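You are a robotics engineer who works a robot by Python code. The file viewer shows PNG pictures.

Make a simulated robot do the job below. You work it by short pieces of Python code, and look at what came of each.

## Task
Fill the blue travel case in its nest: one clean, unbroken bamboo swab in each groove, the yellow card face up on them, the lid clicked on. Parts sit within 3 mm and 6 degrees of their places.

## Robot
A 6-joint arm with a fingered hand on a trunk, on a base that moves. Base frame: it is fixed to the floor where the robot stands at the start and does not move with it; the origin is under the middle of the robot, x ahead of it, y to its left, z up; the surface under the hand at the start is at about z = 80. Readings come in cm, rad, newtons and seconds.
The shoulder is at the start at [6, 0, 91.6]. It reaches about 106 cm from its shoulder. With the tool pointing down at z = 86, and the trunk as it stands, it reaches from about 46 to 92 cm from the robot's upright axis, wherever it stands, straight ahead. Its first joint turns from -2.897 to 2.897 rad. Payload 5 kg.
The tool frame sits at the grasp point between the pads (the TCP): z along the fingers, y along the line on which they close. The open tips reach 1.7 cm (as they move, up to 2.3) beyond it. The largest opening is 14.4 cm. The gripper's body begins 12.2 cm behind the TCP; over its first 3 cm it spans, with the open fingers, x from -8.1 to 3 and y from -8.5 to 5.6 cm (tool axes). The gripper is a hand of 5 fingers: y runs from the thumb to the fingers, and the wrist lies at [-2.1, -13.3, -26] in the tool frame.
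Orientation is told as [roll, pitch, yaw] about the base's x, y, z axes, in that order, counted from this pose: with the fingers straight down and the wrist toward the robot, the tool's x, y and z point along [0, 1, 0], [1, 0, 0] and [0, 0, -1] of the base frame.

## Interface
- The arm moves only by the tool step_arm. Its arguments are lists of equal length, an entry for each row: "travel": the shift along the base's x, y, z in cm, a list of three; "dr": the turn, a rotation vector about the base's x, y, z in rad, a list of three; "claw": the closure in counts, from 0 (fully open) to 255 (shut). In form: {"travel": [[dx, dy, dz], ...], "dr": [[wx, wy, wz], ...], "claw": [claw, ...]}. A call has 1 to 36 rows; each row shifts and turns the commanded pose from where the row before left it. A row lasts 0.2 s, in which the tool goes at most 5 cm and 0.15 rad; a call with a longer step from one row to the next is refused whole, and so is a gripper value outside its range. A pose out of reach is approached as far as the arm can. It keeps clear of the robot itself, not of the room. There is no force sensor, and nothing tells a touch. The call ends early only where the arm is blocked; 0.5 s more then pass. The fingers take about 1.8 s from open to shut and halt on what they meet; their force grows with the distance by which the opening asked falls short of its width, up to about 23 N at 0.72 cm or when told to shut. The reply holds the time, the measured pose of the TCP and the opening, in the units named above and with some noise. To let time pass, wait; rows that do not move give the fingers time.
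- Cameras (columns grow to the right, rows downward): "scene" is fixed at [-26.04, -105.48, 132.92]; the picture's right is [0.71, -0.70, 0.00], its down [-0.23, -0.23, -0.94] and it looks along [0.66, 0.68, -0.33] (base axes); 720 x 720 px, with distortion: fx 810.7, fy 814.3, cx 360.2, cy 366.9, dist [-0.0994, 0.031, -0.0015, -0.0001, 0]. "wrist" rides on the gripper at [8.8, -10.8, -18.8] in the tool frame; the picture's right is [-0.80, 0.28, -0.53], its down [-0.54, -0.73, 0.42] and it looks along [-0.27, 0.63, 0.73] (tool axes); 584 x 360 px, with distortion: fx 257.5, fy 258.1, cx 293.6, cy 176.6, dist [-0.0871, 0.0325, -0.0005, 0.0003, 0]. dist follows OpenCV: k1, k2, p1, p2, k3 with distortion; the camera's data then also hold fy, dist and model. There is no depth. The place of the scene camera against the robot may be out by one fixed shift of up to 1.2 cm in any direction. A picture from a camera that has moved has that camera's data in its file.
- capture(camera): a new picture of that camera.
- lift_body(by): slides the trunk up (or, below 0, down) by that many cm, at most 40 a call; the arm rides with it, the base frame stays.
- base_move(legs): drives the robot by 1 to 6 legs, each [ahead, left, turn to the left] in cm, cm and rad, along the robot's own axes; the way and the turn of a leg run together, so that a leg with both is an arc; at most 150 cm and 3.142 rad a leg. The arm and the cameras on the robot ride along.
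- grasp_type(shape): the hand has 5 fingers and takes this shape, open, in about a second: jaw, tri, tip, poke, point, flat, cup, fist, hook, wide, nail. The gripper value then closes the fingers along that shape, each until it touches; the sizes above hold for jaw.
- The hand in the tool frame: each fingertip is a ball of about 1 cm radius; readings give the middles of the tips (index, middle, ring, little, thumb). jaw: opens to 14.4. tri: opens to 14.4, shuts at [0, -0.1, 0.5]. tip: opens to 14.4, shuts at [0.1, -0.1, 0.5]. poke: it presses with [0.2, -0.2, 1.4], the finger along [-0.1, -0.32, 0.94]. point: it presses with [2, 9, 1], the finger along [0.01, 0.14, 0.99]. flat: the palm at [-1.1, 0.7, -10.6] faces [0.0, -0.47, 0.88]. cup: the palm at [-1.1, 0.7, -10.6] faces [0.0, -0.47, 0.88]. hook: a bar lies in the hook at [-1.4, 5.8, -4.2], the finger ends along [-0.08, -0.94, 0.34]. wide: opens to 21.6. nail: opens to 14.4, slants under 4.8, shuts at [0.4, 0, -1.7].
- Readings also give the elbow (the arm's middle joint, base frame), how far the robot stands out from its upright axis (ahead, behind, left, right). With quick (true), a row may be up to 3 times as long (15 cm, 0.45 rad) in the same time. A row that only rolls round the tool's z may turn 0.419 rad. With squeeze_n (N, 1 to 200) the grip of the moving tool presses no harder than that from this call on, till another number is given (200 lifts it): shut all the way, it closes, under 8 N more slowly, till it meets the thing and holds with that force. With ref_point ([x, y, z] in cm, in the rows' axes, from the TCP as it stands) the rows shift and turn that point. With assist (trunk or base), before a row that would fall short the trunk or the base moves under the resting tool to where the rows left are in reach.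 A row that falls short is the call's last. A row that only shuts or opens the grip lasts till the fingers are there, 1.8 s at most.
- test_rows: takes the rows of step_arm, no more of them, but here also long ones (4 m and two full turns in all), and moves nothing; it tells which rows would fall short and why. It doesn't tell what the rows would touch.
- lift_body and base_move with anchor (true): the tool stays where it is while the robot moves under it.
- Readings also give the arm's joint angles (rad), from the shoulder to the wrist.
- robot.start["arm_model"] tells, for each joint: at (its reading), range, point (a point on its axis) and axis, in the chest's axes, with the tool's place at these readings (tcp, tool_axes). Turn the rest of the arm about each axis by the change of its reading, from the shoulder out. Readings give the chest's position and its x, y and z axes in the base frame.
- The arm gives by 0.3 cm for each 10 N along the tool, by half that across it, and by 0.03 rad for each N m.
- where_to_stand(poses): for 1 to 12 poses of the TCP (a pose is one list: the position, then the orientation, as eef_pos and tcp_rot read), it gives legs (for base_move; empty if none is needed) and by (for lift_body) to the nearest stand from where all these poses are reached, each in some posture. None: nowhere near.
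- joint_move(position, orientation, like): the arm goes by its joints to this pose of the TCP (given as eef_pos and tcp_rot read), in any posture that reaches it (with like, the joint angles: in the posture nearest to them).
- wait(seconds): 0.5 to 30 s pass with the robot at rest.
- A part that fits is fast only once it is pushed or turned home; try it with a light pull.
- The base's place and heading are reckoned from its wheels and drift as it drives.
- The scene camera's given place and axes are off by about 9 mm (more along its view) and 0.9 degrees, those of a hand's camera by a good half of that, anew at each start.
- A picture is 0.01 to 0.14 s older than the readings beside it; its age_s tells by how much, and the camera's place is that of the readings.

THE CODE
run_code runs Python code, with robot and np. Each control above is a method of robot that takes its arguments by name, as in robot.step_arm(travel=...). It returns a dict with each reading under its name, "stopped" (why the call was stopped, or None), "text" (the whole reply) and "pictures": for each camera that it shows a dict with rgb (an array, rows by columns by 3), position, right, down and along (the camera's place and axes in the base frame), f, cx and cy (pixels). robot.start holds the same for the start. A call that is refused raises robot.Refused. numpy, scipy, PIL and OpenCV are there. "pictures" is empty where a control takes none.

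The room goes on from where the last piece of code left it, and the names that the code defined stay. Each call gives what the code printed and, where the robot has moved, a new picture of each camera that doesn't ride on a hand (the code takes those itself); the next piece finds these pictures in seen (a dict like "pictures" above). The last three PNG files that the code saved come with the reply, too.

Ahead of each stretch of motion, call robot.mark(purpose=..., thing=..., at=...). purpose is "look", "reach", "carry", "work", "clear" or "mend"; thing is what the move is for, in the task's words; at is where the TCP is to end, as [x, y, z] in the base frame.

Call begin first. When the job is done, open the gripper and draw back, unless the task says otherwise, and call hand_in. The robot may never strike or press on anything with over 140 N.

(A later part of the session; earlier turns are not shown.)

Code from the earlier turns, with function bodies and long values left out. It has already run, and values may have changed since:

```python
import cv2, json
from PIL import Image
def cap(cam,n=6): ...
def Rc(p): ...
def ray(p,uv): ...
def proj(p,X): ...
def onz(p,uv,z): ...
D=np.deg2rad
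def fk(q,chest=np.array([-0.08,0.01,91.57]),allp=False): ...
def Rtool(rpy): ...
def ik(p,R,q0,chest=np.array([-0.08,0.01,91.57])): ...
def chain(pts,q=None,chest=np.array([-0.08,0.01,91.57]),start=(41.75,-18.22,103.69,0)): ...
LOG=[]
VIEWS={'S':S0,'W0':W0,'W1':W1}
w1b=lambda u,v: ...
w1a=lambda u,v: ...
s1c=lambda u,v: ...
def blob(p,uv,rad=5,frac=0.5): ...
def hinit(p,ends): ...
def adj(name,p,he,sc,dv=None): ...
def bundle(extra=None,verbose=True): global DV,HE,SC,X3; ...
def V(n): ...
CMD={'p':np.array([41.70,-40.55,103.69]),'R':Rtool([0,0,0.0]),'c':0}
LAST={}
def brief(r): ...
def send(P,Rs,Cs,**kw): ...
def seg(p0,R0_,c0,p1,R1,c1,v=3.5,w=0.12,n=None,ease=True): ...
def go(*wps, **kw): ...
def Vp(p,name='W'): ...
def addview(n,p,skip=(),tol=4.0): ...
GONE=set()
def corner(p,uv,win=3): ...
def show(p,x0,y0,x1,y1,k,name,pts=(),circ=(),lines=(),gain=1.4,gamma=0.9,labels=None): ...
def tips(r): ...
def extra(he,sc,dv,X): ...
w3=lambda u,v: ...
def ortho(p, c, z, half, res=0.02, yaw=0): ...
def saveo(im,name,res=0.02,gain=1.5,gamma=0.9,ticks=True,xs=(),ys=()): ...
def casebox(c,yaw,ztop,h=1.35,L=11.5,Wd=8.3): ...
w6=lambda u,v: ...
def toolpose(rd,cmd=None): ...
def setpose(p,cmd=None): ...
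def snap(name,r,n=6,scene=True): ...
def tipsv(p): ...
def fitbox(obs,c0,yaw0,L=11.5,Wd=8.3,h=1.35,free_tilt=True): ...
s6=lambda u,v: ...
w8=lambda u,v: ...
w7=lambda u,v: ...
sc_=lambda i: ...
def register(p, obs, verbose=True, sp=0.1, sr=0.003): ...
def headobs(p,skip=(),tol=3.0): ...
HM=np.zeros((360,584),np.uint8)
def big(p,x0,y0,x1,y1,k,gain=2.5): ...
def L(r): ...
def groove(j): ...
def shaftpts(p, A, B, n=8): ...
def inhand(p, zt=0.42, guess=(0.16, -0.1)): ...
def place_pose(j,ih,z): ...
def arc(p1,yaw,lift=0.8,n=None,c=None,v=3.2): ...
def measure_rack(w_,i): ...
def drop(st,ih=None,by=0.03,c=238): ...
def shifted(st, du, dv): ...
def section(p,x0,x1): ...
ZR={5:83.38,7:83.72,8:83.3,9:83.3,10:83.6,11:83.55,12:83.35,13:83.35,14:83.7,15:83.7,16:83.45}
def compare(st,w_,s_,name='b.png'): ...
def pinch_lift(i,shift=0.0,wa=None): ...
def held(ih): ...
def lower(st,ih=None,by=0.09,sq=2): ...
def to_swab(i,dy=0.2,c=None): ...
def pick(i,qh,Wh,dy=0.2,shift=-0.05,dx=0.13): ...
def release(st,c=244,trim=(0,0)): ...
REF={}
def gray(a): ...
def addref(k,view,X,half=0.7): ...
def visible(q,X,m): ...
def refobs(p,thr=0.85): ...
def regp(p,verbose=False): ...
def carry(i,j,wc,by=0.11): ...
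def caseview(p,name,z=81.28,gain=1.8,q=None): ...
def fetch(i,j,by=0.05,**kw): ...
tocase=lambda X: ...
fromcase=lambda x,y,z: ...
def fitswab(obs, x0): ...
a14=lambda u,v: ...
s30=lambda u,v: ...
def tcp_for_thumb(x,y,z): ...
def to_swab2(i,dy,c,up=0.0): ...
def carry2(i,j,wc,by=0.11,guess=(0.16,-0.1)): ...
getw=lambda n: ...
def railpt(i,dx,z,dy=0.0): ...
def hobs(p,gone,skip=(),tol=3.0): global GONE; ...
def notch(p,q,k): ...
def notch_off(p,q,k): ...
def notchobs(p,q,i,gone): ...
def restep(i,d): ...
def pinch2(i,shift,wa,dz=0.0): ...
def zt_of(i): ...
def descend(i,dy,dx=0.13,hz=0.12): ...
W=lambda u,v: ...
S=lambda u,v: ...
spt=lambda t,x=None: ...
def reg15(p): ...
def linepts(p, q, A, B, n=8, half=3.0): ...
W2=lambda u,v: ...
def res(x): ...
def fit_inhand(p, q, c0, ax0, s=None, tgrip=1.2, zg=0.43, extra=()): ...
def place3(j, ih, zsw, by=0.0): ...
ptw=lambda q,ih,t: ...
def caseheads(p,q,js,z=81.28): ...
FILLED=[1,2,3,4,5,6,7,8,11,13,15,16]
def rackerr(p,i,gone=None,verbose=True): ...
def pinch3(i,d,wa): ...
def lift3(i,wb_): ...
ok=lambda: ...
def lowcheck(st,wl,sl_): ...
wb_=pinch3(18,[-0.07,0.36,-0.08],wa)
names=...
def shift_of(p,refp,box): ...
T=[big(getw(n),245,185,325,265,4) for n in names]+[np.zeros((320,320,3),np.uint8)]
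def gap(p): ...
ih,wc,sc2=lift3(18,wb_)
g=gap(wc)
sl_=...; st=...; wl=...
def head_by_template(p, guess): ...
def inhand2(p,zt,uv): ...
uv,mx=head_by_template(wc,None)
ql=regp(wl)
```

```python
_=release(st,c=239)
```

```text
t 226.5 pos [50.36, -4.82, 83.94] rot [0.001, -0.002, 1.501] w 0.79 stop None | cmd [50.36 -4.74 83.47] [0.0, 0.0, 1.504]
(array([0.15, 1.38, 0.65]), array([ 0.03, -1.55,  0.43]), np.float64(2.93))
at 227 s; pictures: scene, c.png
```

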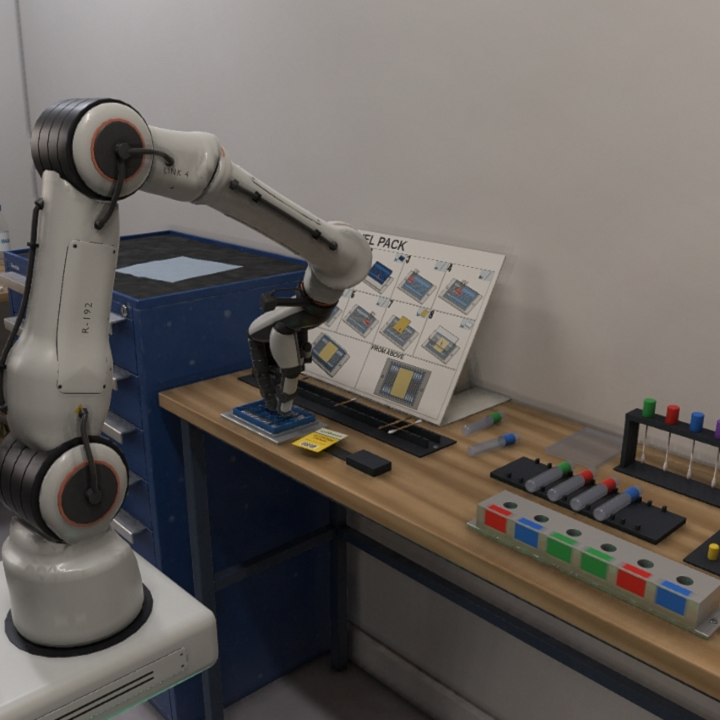

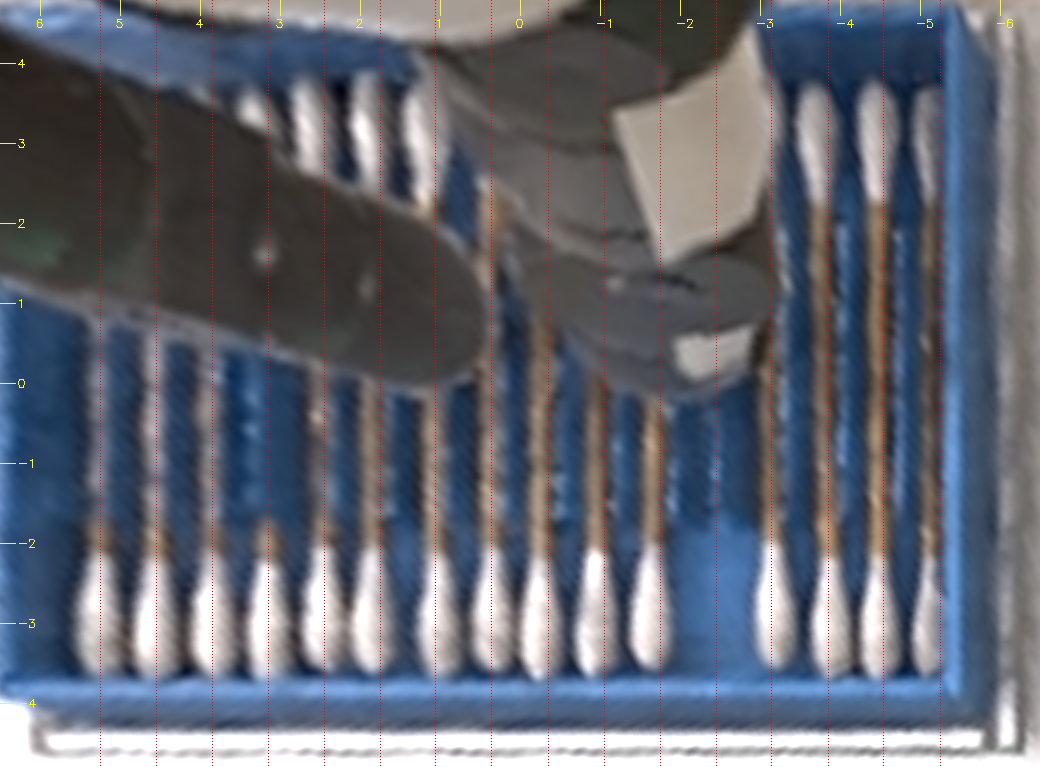

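```python
FILLED.append(10)
p18=getw('at_s18'); rackerr(p18,18,gone=GONE-{18}); q18=LAST['q']
REF2={}
b16=onz(q18,np.array([215+355/6-.5,150+133/6-.5]),81.93)[0]
for k,X,half in(('scr',X3['rscrR'],0.7),('cFR',X3['rackFR'],0.7),('b16',b16,0.9),('cBR',X3['rackBR'],0.7)):
    if visible(q18,X,half+0.1): REF2[k]=(X,gray(ortho(q18,X,X[2],(half,half),0.025)),half)
print(list(REF2),b16)
def refobs2(p):
    global REF
    R_=REF; REF=REF2
    try: return refobs(p,thr=0.8)
    finally: REF=R_
def rackerr(p,i,gone=None,verbose=True):
    gone=GONE if gone is None else gone
    line=62.64+(sc_(i)[1]-15.87)*(62.64-61.77)/43.2
    ho=hobs(p,gone)+refobs2(p); print([o[2] for o in ho])
    q=register(p,ho,verbose=False) if ho else Vp(p)
    no=notchobs(p,q,i,gone)
    q=register(p,ho+no,verbose=verbose,sp=0.15)
    LAST['q']=q
    return q['tp']-[line,sc_(i)[1],81.93]
print(rackerr(getw('pinch_s18'),18,gone=GONE-{18}))
Wh=to_swab2(17,-0.2,239)
print(rackerr(Wh,17))
wa,e=descend(17,-0.19,dx=0.13,hz=0.05)
Image.fromarray(big(wa,215,150,355,310,6)).save('a.png')
```

```text
reg n 8 tcp [ 62.02 -25.23  82.36] -cmd [ 0.04 -0.08  0.37] drot [0.03 0.   0.18] rms 0.2
['scr', 'cFR', 'b16', 'cBR'] [ 58.93 -20.16  81.93]
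['s17f', 's18f', 'scr', 'cFR', 'b16', 'cBR']
reg n 12 tcp [ 61.91 -24.88  82.21] -cmd [-0.  -0.1  0.3] drot [ 0.07 -0.02  0.24] rms 0.32
[0.09 0.04 0.28]
[[50.86, -5.51, 84.36], [53.28, -9.25, 84.63], [55.18, -12.19, 85.01], [57.17, -15.27, 85.08], [59.08, -18.21, 84.84], [60.74, -20.78, 84.39], [62.0, -22.72, 83.9]] [np.float64(239.0), np.float64(239.0), np.float64(239.0), np.float64(239.0), np.float64(239.0), np.float64(239.0), np.float64(239.0)]
t 228.9 pos [61.86, -22.71, 84.29] rot [0.004, 0.001, 1.474] w 0.82 stop None | cmd [ 62.   -22.72  83.9 ] [0.0, 0.0, 1.475]
(array([0.15, 1.38, 0.65]), array([ 0.03, -1.55,  0.43]), np.float64(2.93))
['s17f', 'scr', 'cFR', 'b16', 'cBR']
reg n 12 tcp [ 61.94 -22.79  84.23] -cmd [-0.06 -0.07  0.33] drot [-0.02  0.    0.08] rms 0.29
[ 0.07 -0.27  2.3 ]
t 230.2 pos [61.94, -22.71, 82.36] rot [0.004, 0.001, 1.474] w 0.83 stop None | cmd [ 62.   -22.69  81.98] [0.0, 0.0, 1.475]
(array([0.15, 1.38, 0.65]), array([ 0.03, -1.55,  0.43]), np.float64(2.93))
['s17f', 'scr', 'cFR', 'b16', 'cBR']
reg n 12 tcp [ 61.97 -22.71  82.33] -cmd [-0.03 -0.02  0.35] drot [ 0.08 -0.04  0.13] rms 0.35
tcp-swab [ 0.1  -0.19  0.4 ]
at 231 s; pictures: scene, a.png
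```

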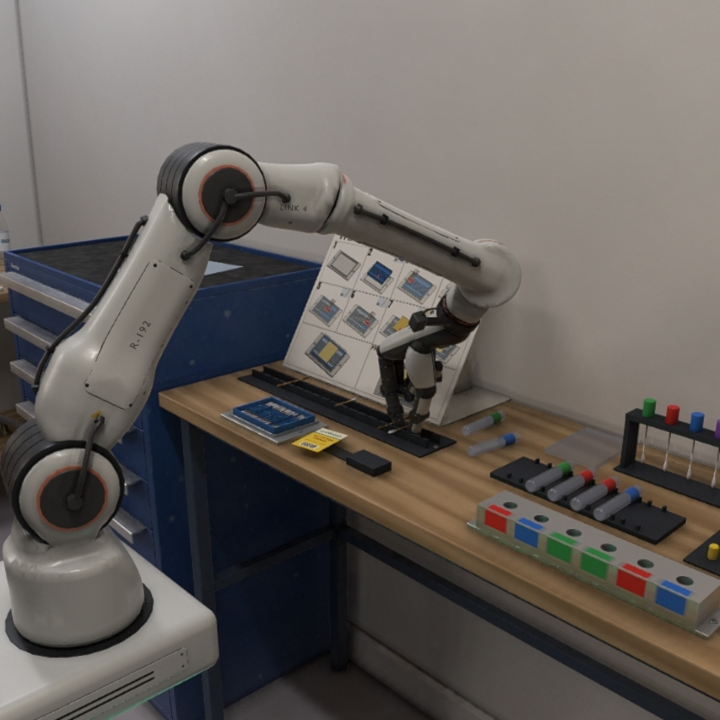

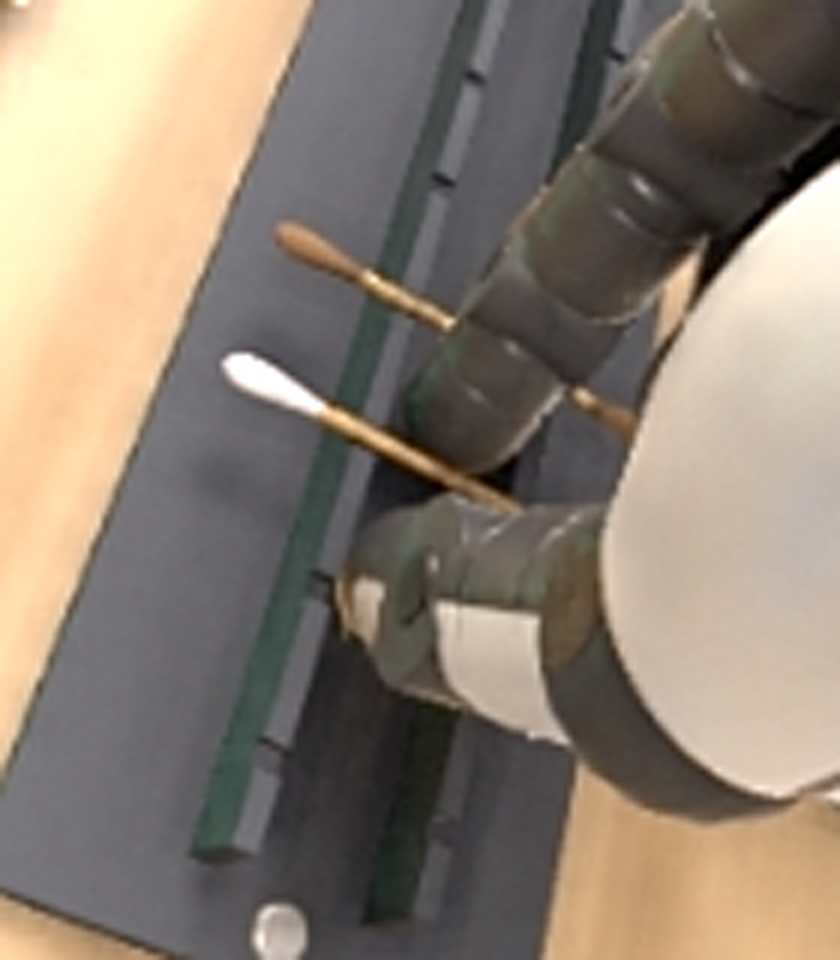

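```python
wb_=pinch3(17,[0.0,0.30,-0.03],wa); print(gap(wb_))
```

```text
t 231.9 pos [61.85, -22.55, 82.3] rot [0.004, 0.001, 1.474] w 0.0 stop None | cmd [ 62.   -22.39  81.95] [0.0, 0.0, 1.475]
(array([0.23, 0.96, 0.52]), array([-0.07, -1.01,  0.36]), np.float64(1.97))
['s17f', 'scr', 'cFR', 'b16', 'cBR']
reg n 12 tcp [ 61.91 -22.42  82.26] -cmd [-0.09 -0.02  0.31] drot [ 0.06 -0.05  0.09] rms 0.8
tcp-swab [0.04 0.11 0.33]
(1.2, (-0.8, 1.2, 0.78), (0.4, 0.0, 0.95))
at 232 s; pictures: scene, a.png
```

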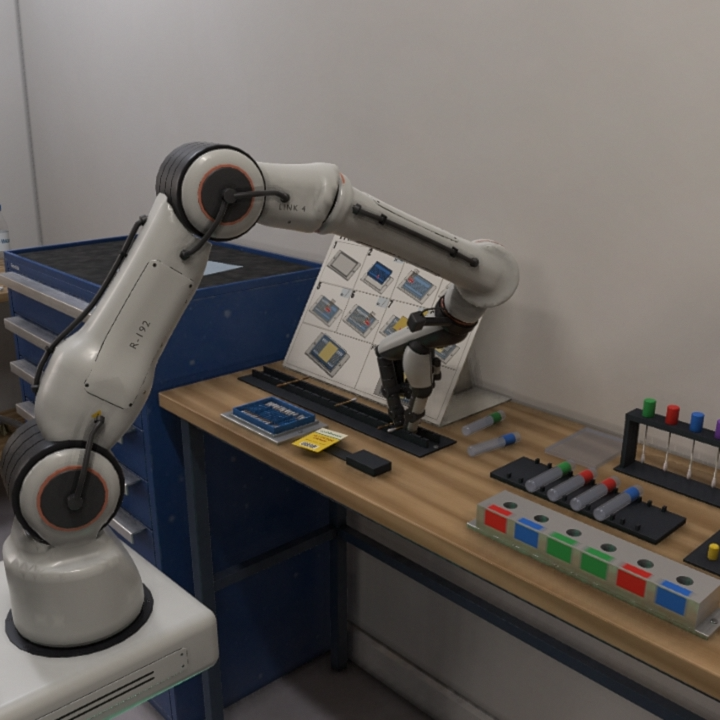

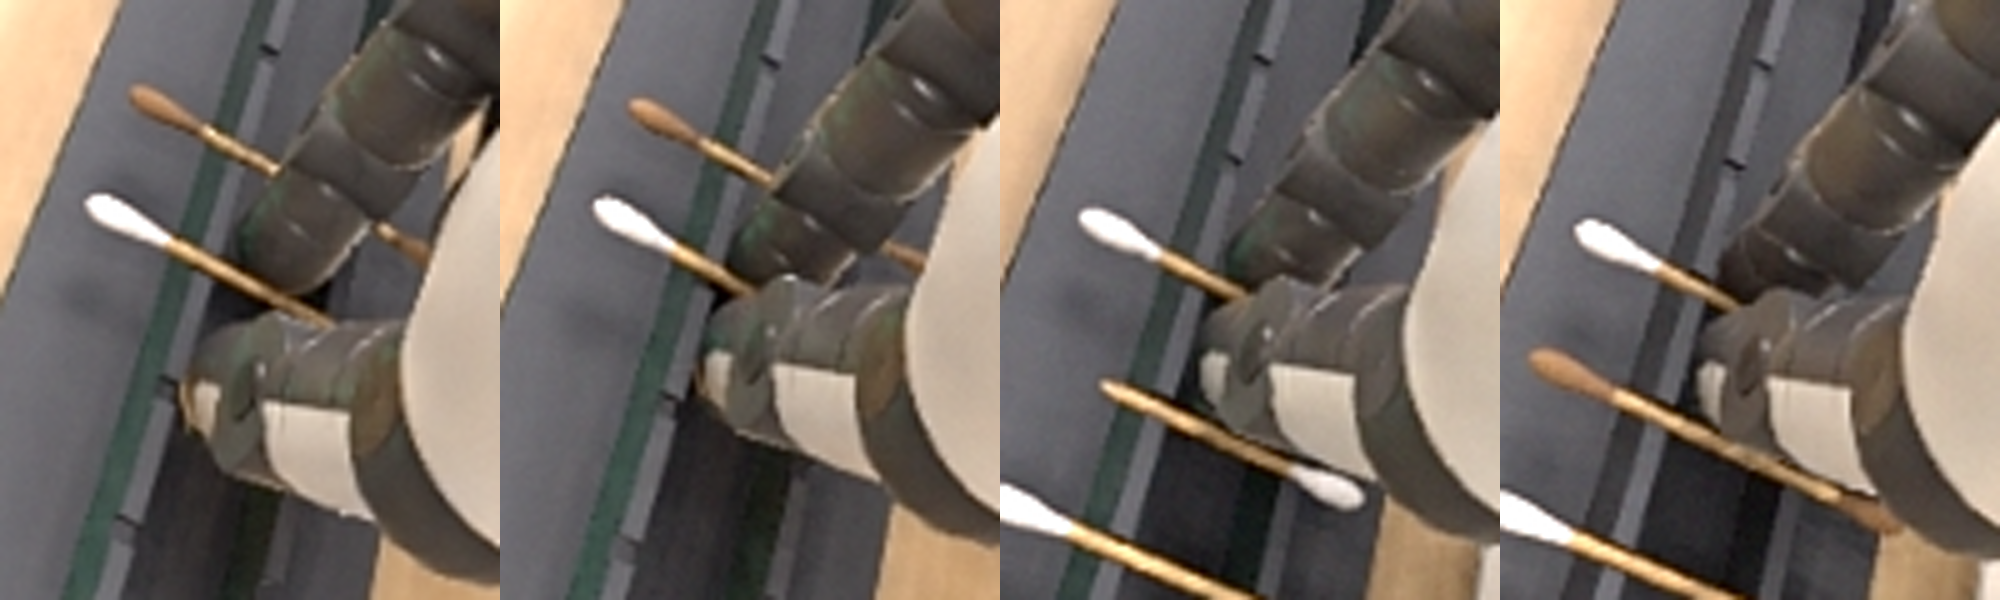

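```python
ih,wc,sc2=lift3(17,wb_)
print(gap(wc))
uv,mx=head_by_template(wc,None); print(uv,mx)
rackerr(wc,17,gone=GONE|{17}); qc=LAST['q']; qs2=Vp(sc2,'S')
h=inhand2(wc,0.33,uv); print(h)
for t in(3.05,-3.05):
    u=proj(qs2,ptw(qc,h,t))[0]; b=blob(sc2,u,4); print(t,u,None if b is None else b-u)
u=proj(qs2,ptw(qc,h,0))[0].astype(int)
show(qs2,u[0]-30,u[1]-25,u[0]+30,u[1]+25,14,'b.png',pts=[ptw(qc,h,t) for t in(3.77,2.25,0,-2.25,-3.77)],gain=2.0)
show(qc,240,195,310,245,14,'c.png',pts=[ptw(qc,h,t) for t in(3.77,2.25,1.2,0)],gain=1.6)
```

```text
t 233.0 pos [62.1, -22.51, 84.46] rot [0.004, 0.001, 1.472] w 0.0 stop None | cmd [ 62.   -22.39  84.05] [0.0, 0.0, 1.475]
(array([0.23, 0.96, 0.52]), array([-0.03, -1.01,  0.52]), np.float64(1.97))
{'c': array([0.04, 0.08, 0.42]), 'ax': array([ 1.  , -0.06,  0.  ]), 'head': array([ 3.09, -0.1 ,  0.42]), 'uv': array([259.52, 214.36]), 'ang': np.float64(-3.2914748921473045), 'n': 8}
(1.8, (-0.4, 0.8, 0.63), (0.4, -1.0, 0.94))
[259.21 214.33] 0.978846549987793
['scr', 'cFR', 'cBR']
reg n 10 tcp [ 61.96 -22.37  84.44] -cmd [-0.04  0.02  0.39] drot [-0.02  0.    0.09] rms 0.2
{'c': array([0.09, 0.03, 0.33]), 'ax': array([ 1.  , -0.06,  0.  ]), 'head': array([ 3.14, -0.16,  0.33]), 'uv': array([259.21, 214.33]), 'ang': np.float64(-3.6637881368501457), 'n': 8}
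3.05 [390.64 417.55] [ 0.36 -0.59]
-3.05 [418.08 408.08] None
at 233 s; pictures: scene, a.png, b.png, c.png
```

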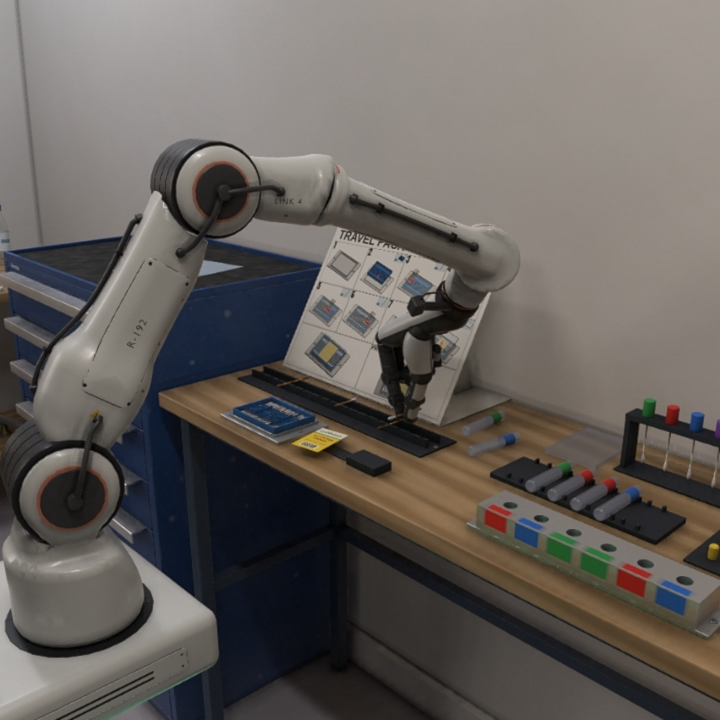

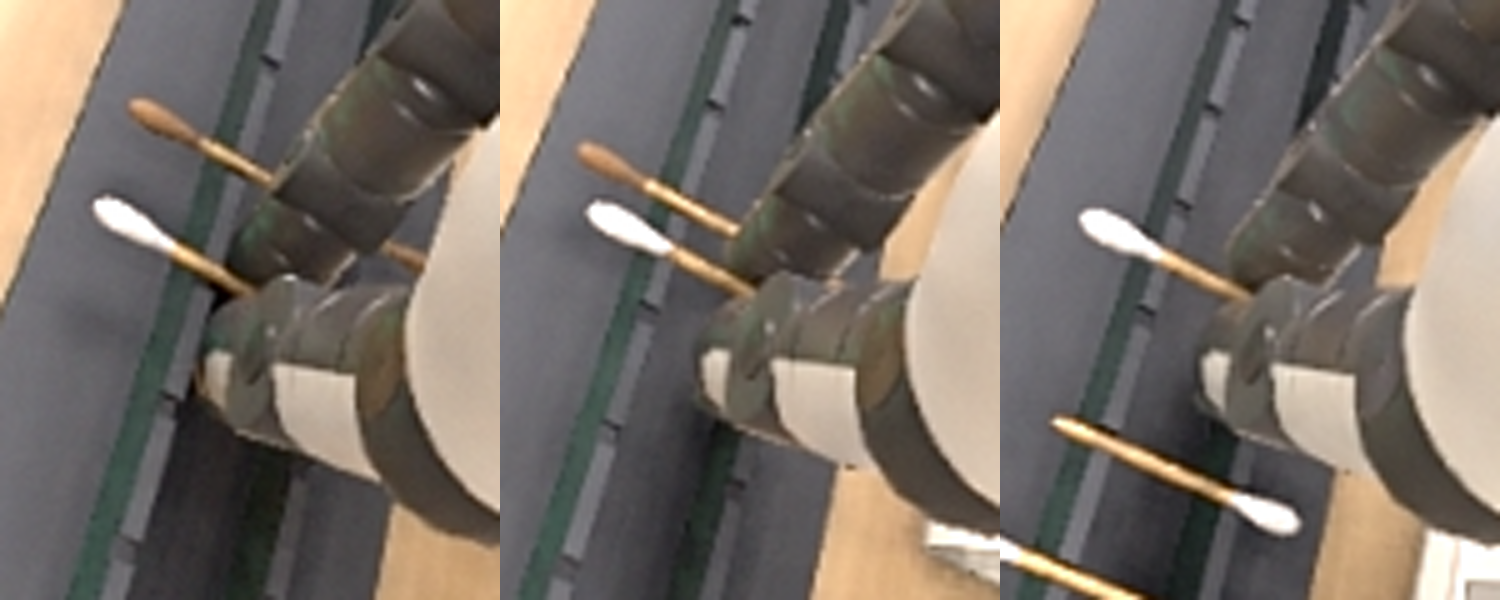

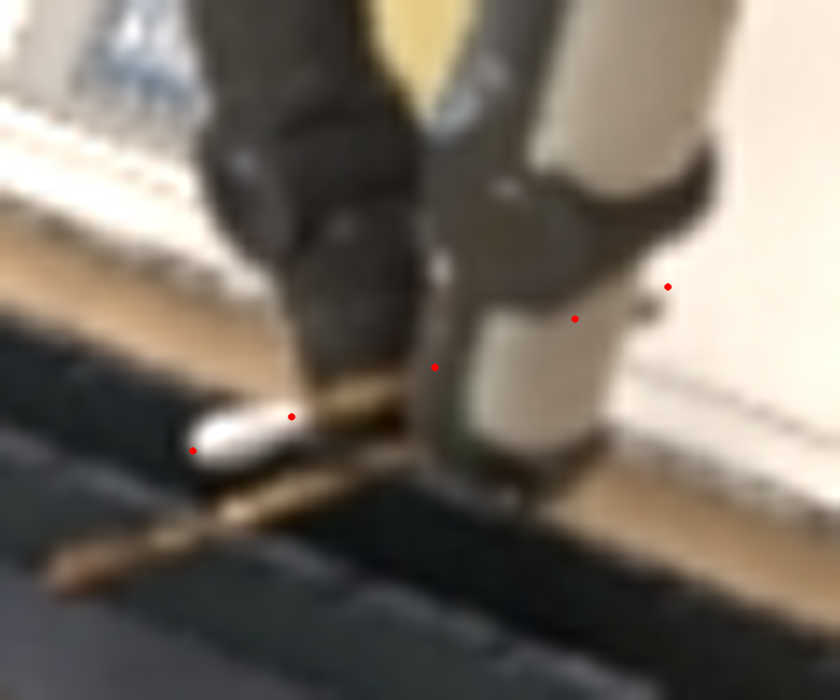

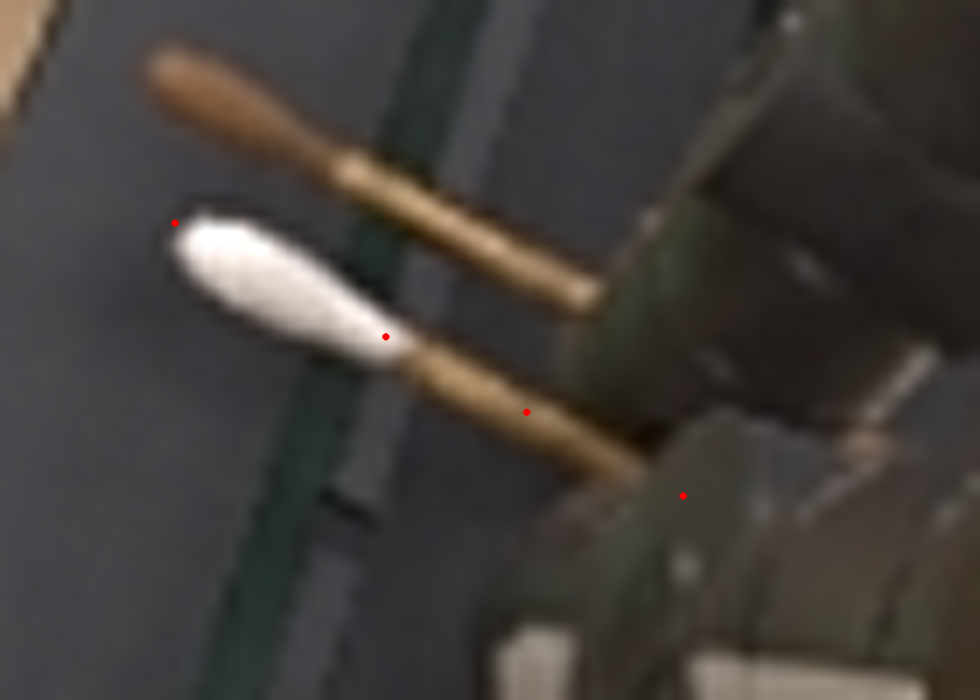

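```python
h=inhand2(wc,0.28,uv); print(h['c'],h['ang'])
GONE.add(17); j=12
pp,yy=place_pose(j,h,84.3)
robot.mark(purpose='carry',thing='bamboo swab',at=[round(pp[0],2),round(pp[1],2),ZR[j]])
r=send(*arc(pp+[0.04,-0.02,0],yy)); print(L(r))
w_,s_=snap('hover_g12',r,n=6); q=regp(w_,True)
print('swab-groove',(ptw(q,h,0)-groove(j))[:2],gap(w_))
st=dict(i=17,j=j,ih=h,q=q,w=w_,s=s_,zr=ZR[j],zt=0.28,wc=wc); compare(st,w_,s_)
if L(r)[2]>1.7:
    wl,sl_=lower(st,by=0.01); lowcheck(st,wl,sl_); print(gap(wl),head_by_template(wl,None))
```

```text
[0.11 0.   0.28] -3.6706210775137205
t 235.1 pos [50.3, -6.09, 84.58] rot [0.001, 0.001, 1.476] w 0.0 stop None | cmd [50.31 -6.06 84.3 ] [0.0, 0.0, 1.484]
(array([0.23, 0.96, 0.52]), array([ 0.02, -1.12,  0.56]), np.float64(2.08))
reg n 6 tcp [50.17 -6.09 84.5 ] -cmd [-0.14 -0.03  0.2 ] drot [ 0.05  0.01 -0.08] rms 0.42
swab-groove [-0.1  -0.05] (1.4, (-0.6, 0.6, 0.67), (0.0, -0.8, 0.87))
corr [0.1  0.06] 0.3
t 235.9 pos [50.45, -6.1, 83.53] rot [0.001, 0.001, 1.477] w 0.0 stop None | cmd [50.4  -6.   83.27] [0.0, 0.0, 1.484]
(array([0.23, 0.96, 0.52]), array([ 0.02, -1.12,  0.56]), np.float64(2.08))
reg n 6 tcp [50.36 -5.96 83.56] -cmd [-0.04  0.05  0.29] drot [ 0.04 -0.01 -0.1 ] rms 0.6
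swab-groove [0.09 0.08 1.88]
reg bias [ 0.02 -0.02] 11
in hand then [0.11 0.   0.28] [ 3.15 -0.19  0.28] -3.7
now [ 0.37 -0.02  0.28] [ 3.41 -0.19  0.28] -3.3 8
scene head resid [-0.21 -0.47]
[array([-2.96,  0.1 ]), array([0.09, 0.08]), array([3.14, 0.07])]
[array([-3.22,  0.11]), array([-0.17,  0.08]), array([2.88, 0.05])]
(1.4, (-0.4, 0.6, 0.72), (0.0, -0.8, 0.89)) (array([259.31, 214.03]), 0.7401851415634155)
at 236 s; pictures: scene, b.png
```

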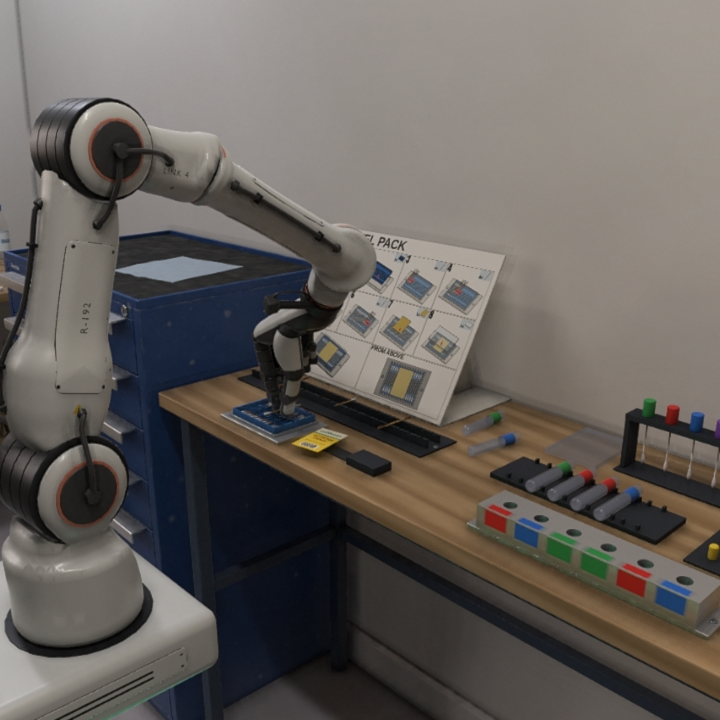

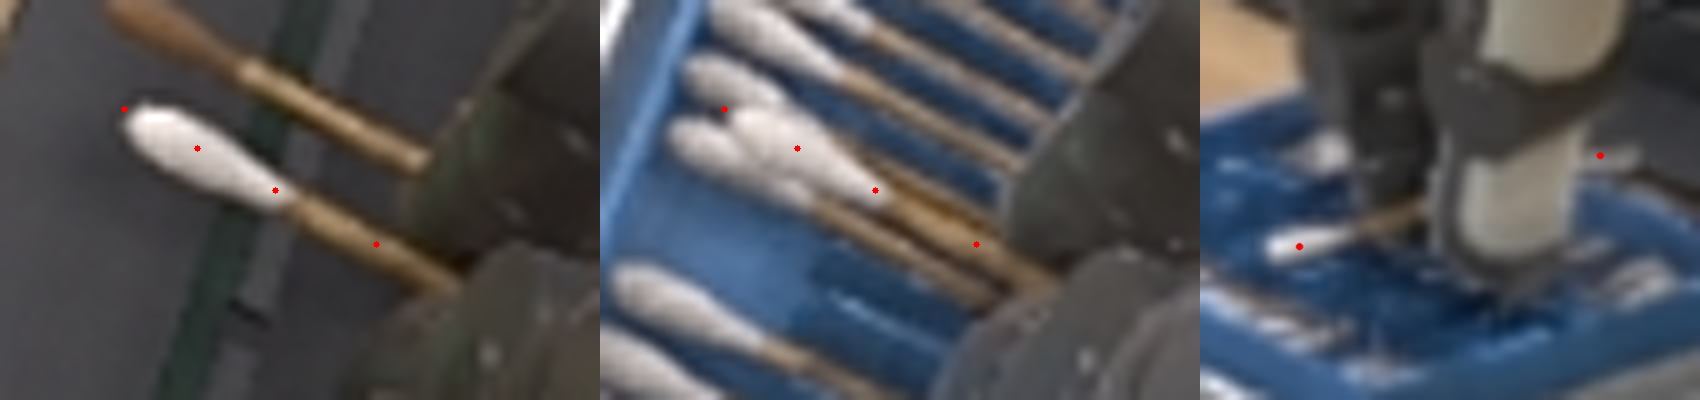

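```python
_=release(st,c=239)
```

```text
t 237.4 pos [50.46, -6.11, 83.52] rot [0.001, 0.001, 1.476] w 0.71 stop None | cmd [50.4  -6.   83.27] [0.0, 0.0, 1.484]
(array([0.11, 1.54, 0.57]), array([ 0.  , -1.62,  0.44]), np.float64(3.16))
at 237 s; pictures: scene, c.png
```

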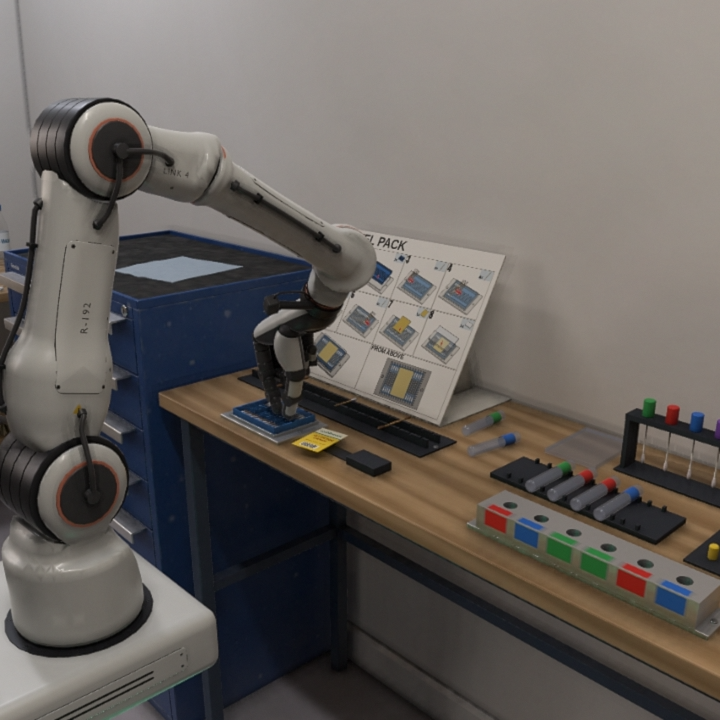

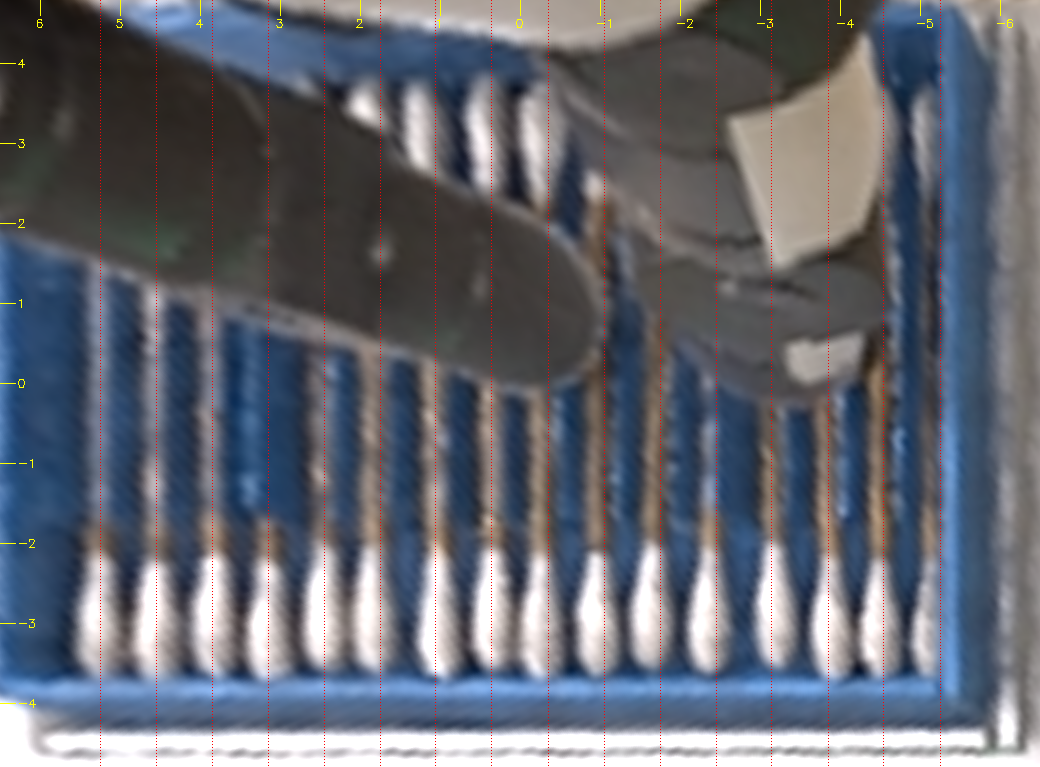

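```python
FILLED.append(12)
print([ (k) for k in VIEWS])
p=getw('hover_s15'); q=regp(p,True)
saveo(ortho(q,np.array([49.2,-20,81.6]),81.6,(7,11),0.02,0),'a.png',res=0.02,gain=1.5)
p=getw('at_s17')
Image.fromarray(big(p,0,60,260,330,4,gain=1.6)).save('b.png')
s_=cap('scene',10)
Image.fromarray(big(s_,280,415,400,485,10,gain=1.6)).save('c.png')
```

```text
['S', 'W0', 'W1', 'W2', 'W3', 'W5', 'W6', 'W8', 'W9']
reg n 3 tcp [ 61.96 -17.19  84.16] -cmd [-0.14  0.1   0.26] drot [ 0.06  0.04 -0.06] rms 0.32
at 237 s; pictures: a.png, b.png, c.png
```

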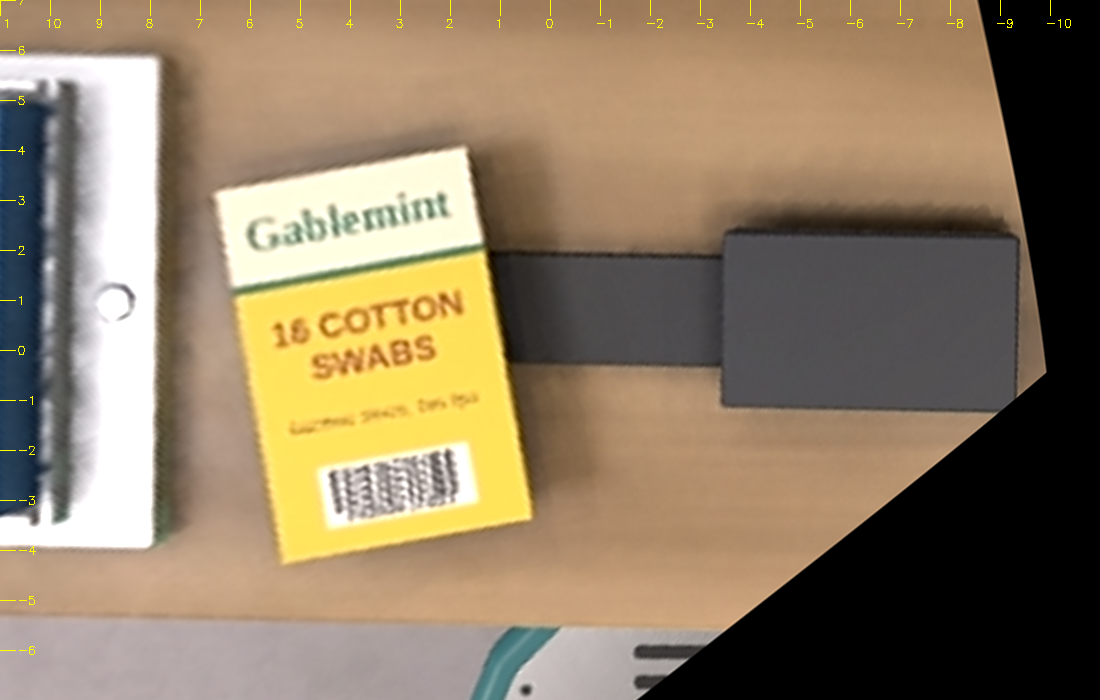

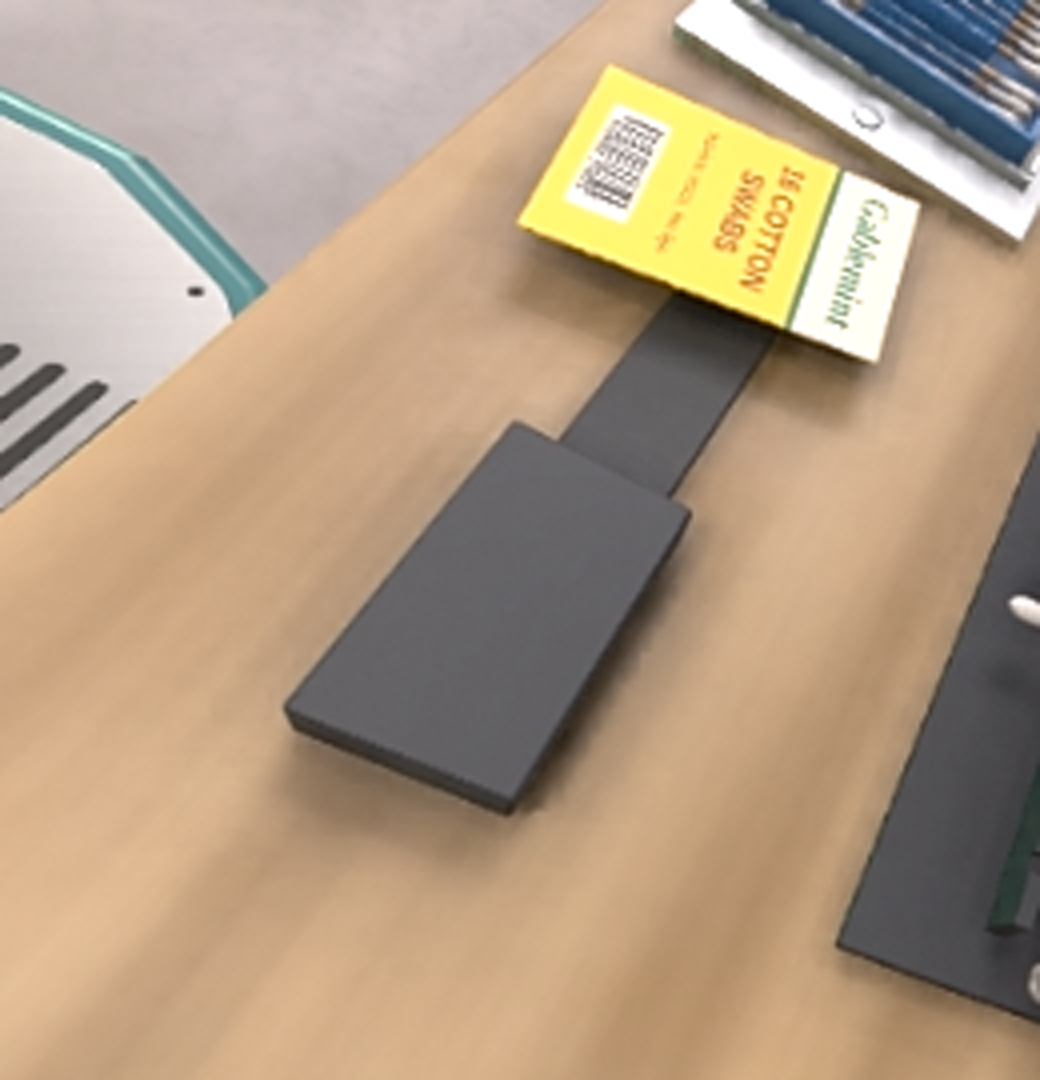

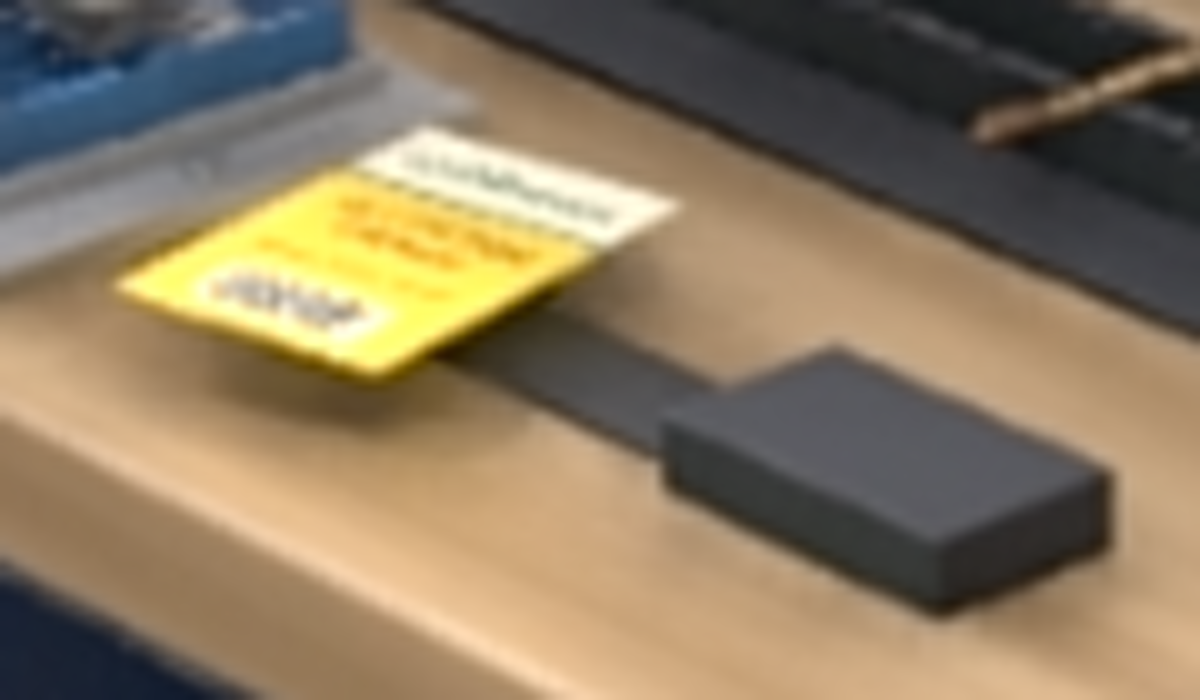

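```python
for k in('nestFL','nestFR','nestBL','nestBR','kFL','kFR','kBL','boardL','boardR','trFL','trBL'): print(k,X3[k])
print(getw('gripcase')['read']['text']); print(getw('abovecase')['read']['fingertips'],getw('released')['read']['fingertips'])
Image.fromarray(big(s_,520,405,660,495,9,gain=1.7)).save('a.png')
Image.fromarray(big(s_,330,240,510,430,6,gain=1.3)).save('b.png')
vis=[]
for k,w_,_ in LOG:
    q=Vp(w_);X=np.array([79,-48,80.5]);c=(X-q['position'])@Rc(q)
    if c[2]>5 and abs(c[0]/c[2])<1.2 and abs(c[1]/c[2])<0.72:
        uv=proj(q,X)[0]
        if 0<uv[0]<584 and 0<uv[1]<360: vis.append((k,uv.round(),round(float(np.linalg.norm(c))),bool(HM[int(uv[1]),int(uv[0])])))
print(vis)
for n in VIEWS:
    if n!='S':
        q=V(n);c=(np.array([79,-48,80.5])-q['position'])@Rc(q);print(n,q['position'],c.round(1))
```

```text
nestFL [45.27  4.58 80.67]
nestFR [ 44.95 -11.34  80.6 ]
nestBL [55.59  4.36 80.7 ]
nestBR [ 55.33 -11.54  80.61]
kFL [46.18  2.28 82.14]
kFR [45.93 -9.22 82.22]
kBL [54.56  2.12 82.19]
boardL [69.31 17.91 80.72]
boardR [ 68.52 -23.98  80.57]
trFL [ 60.16 -40.68  80.62]
trBL [ 67.92 -40.86  80.88]
clock: 7.8
eef_pos: [51.87, -39.49, 81.9]
tcp_rot: [0.0, 0.005, -0.195]
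width: 11.4
shape: tri
fingertips: [[1.25, 6.69, 0.61], [-1.31, 6.74, 0.5], [-3.48, -0.9, -8.75], [-5.2, -1.0, -9.58], [-0.02, -6.73, 0.55]]
joint angles: [0.471, -0.112, 0.0, 2.26, 0.314, 0.468, -0.747]
elbow: [6.03, -22.09, 127.19]
joints allow a turn about the tool's z of: [0.0, 0.0]
trunk travel left (down, up): [-32.5, 26.5]
robot x, y, heading: [-0.05, -22.11, -0.001]
stands out: [62.1, 31.9, 31.9, 31.9]
chest position: [-0.01, -22.48, 91.53]
chest axes: [[1.0, -0.0016, -0.0004], [0.0016, 1.0, 0.0], [0.0004, 0.0, 1.0]]
[[1.23, 7.75, 0.57], [-1.35, 7.65, 0.49], [-3.56, -1.01, -7.94], [-5.22, -1.17, -8.76], [0.04, -7.83, 0.43]] [[1.24, 7.44, 0.66], [-1.34, 7.63, 0.51], [-3.48, -1.04, -7.95], [-5.06, -1.07, -8.75], [-0.02, -7.8, 0.34]]
[('afterbase', array([309., 145.]), 66, False), ('abovecase', array([331., 117.]), 49, False), ('atcase', array([349.,  99.]), 46, False), ('gripcase', array([351.,  97.]), 46, False), ('carry1', array([458., 335.]), 56, False)]
W0 [ 30.63 -10.17 122.33] [21.3  4.3 71. ]
W1 [ 30.57 -32.37 122.34] [ 3.7 -7.8 65.3]
W2 [ 42.44 -29.03 106.2 ] [  6.8 -10.9  46.8]
W3 [ 42.54 -29.15 101.14] [  9.4 -13.1  43. ]
W5 [ 37.41 -21.72 106.64] [27.4 26.3 40.8]
W6 [ 41.81 -14.37 103.65] [ 9.  54.1  6.1]
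W8 [ 42.98 -12.45 106.67] [ 5.6 56.3  6.6]
W9 [ 53.89   4.86 103.65] [-6.3 61.9 -9.6]
at 237 s; pictures: a.png, b.png
```

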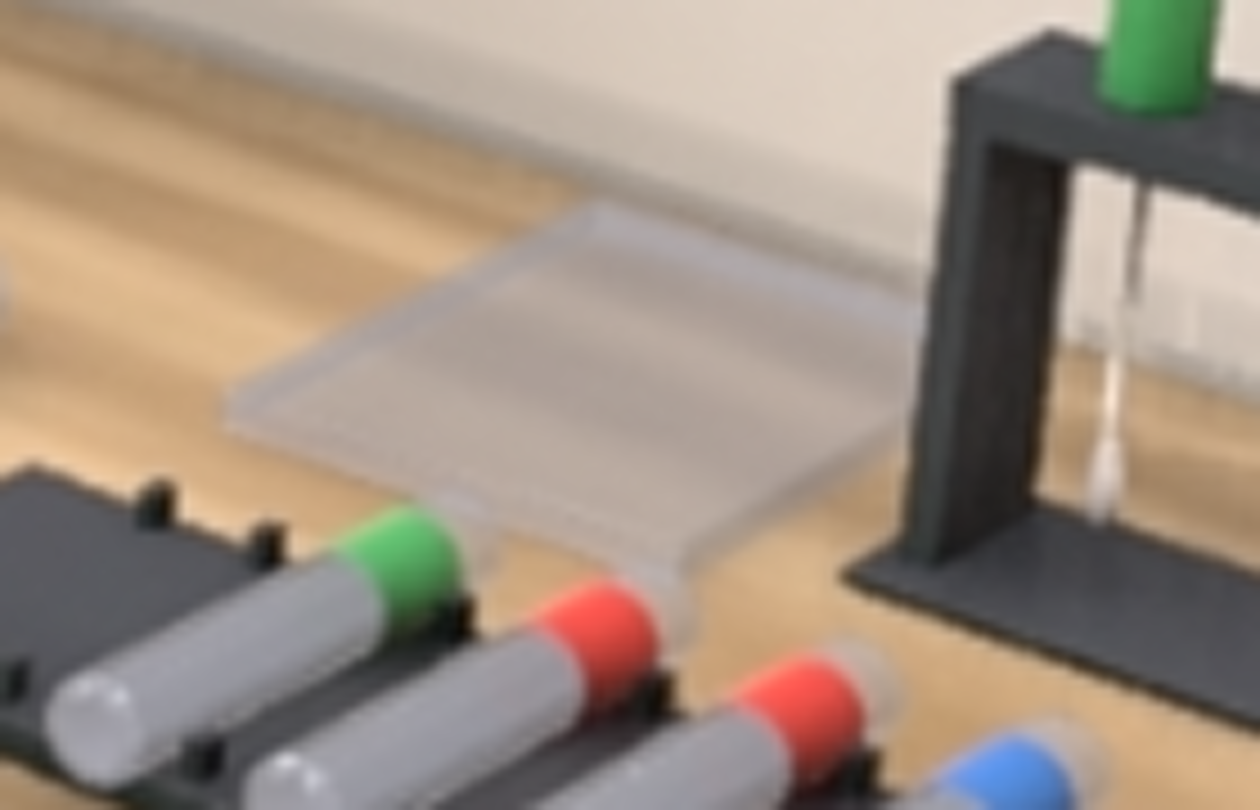

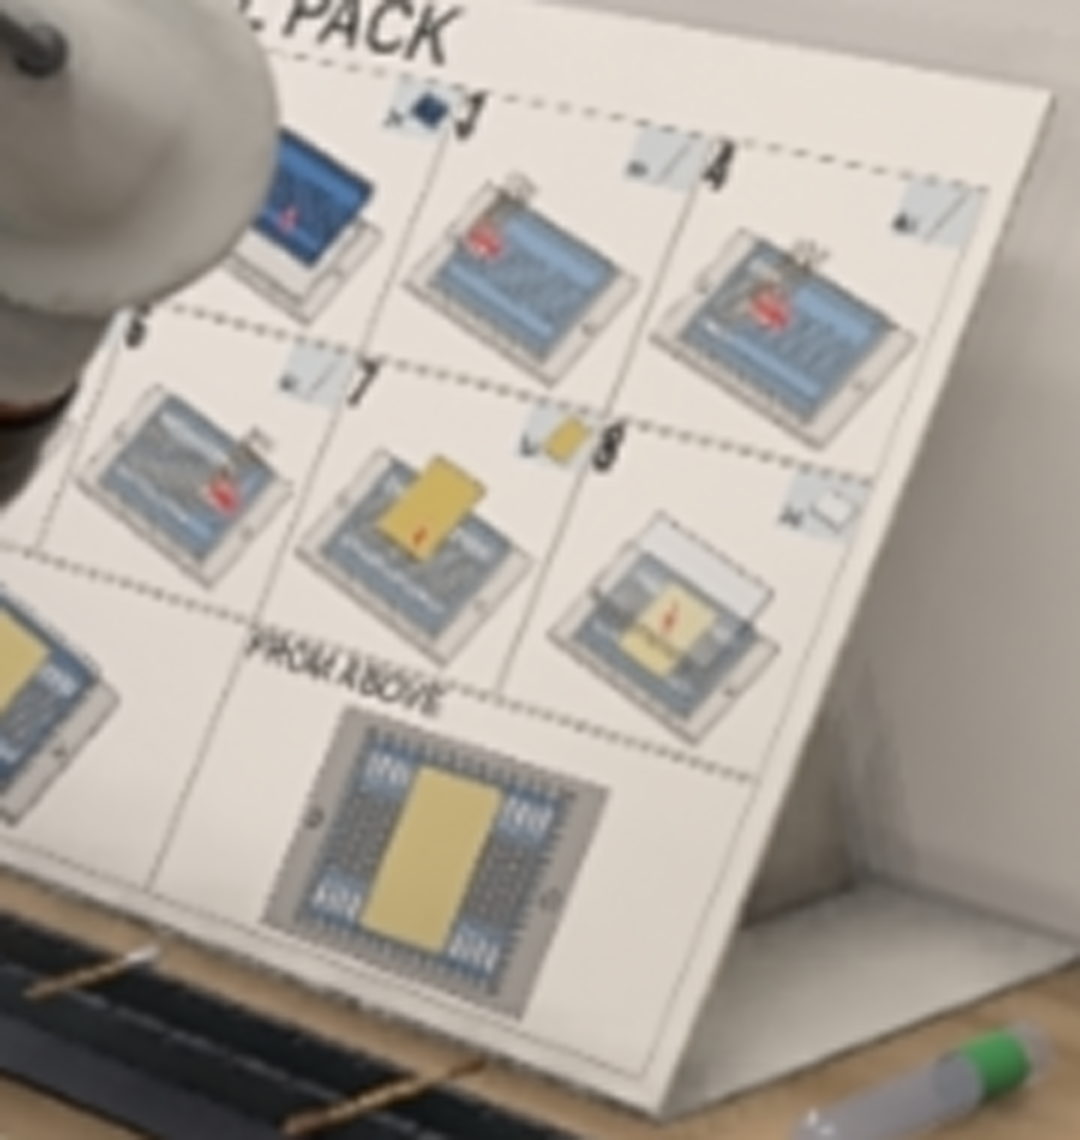

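```python
robot.mark(purpose='reach',thing='yellow card',at=[49.13,-16.55,82.3])
r=go(dict(p=CMD['p']+[0,-0.2,1.3],n=1),dict(p=[49.5,-13.0,86.8],yaw=96,n=4),squeeze_n=8); print(L(r))
r=robot.grasp_type(shape='tri'); CMD['c']=0; LAST['r']=r; print(r['fingertips'],r['width'])
w,s=snap('pre_card',r,n=8)
q=regp(w,True)
caseview(w,'c.png',z=81.28,q=q)
Image.fromarray(big(w,100,60,420,360,3,gain=1.6)).save('a.png')
```

```text
t 238.9 pos [49.55, -13.17, 87.21] rot [-0.006, -0.003, 1.669] w 0.71 stop None | cmd [ 49.5 -13.   86.8] [0.0, 0.0, 1.676]
(array([0.11, 1.54, 0.57]), array([ 0.  , -1.62,  0.44]), np.float64(3.16))
[[1.08, 7.83, 0.6], [-1.27, 7.12, 0.66], [-3.5, -0.99, -7.82], [-5.24, -1.15, -8.75], [-0.06, -8.22, 0.3]] 13.11
reg n 3 tcp [ 49.47 -13.01  87.08] -cmd [-0.03 -0.01  0.28] drot [ 0.05  0.02 -0.18] rms 0.19
at 243 s; pictures: scene, c.png, a.png
```

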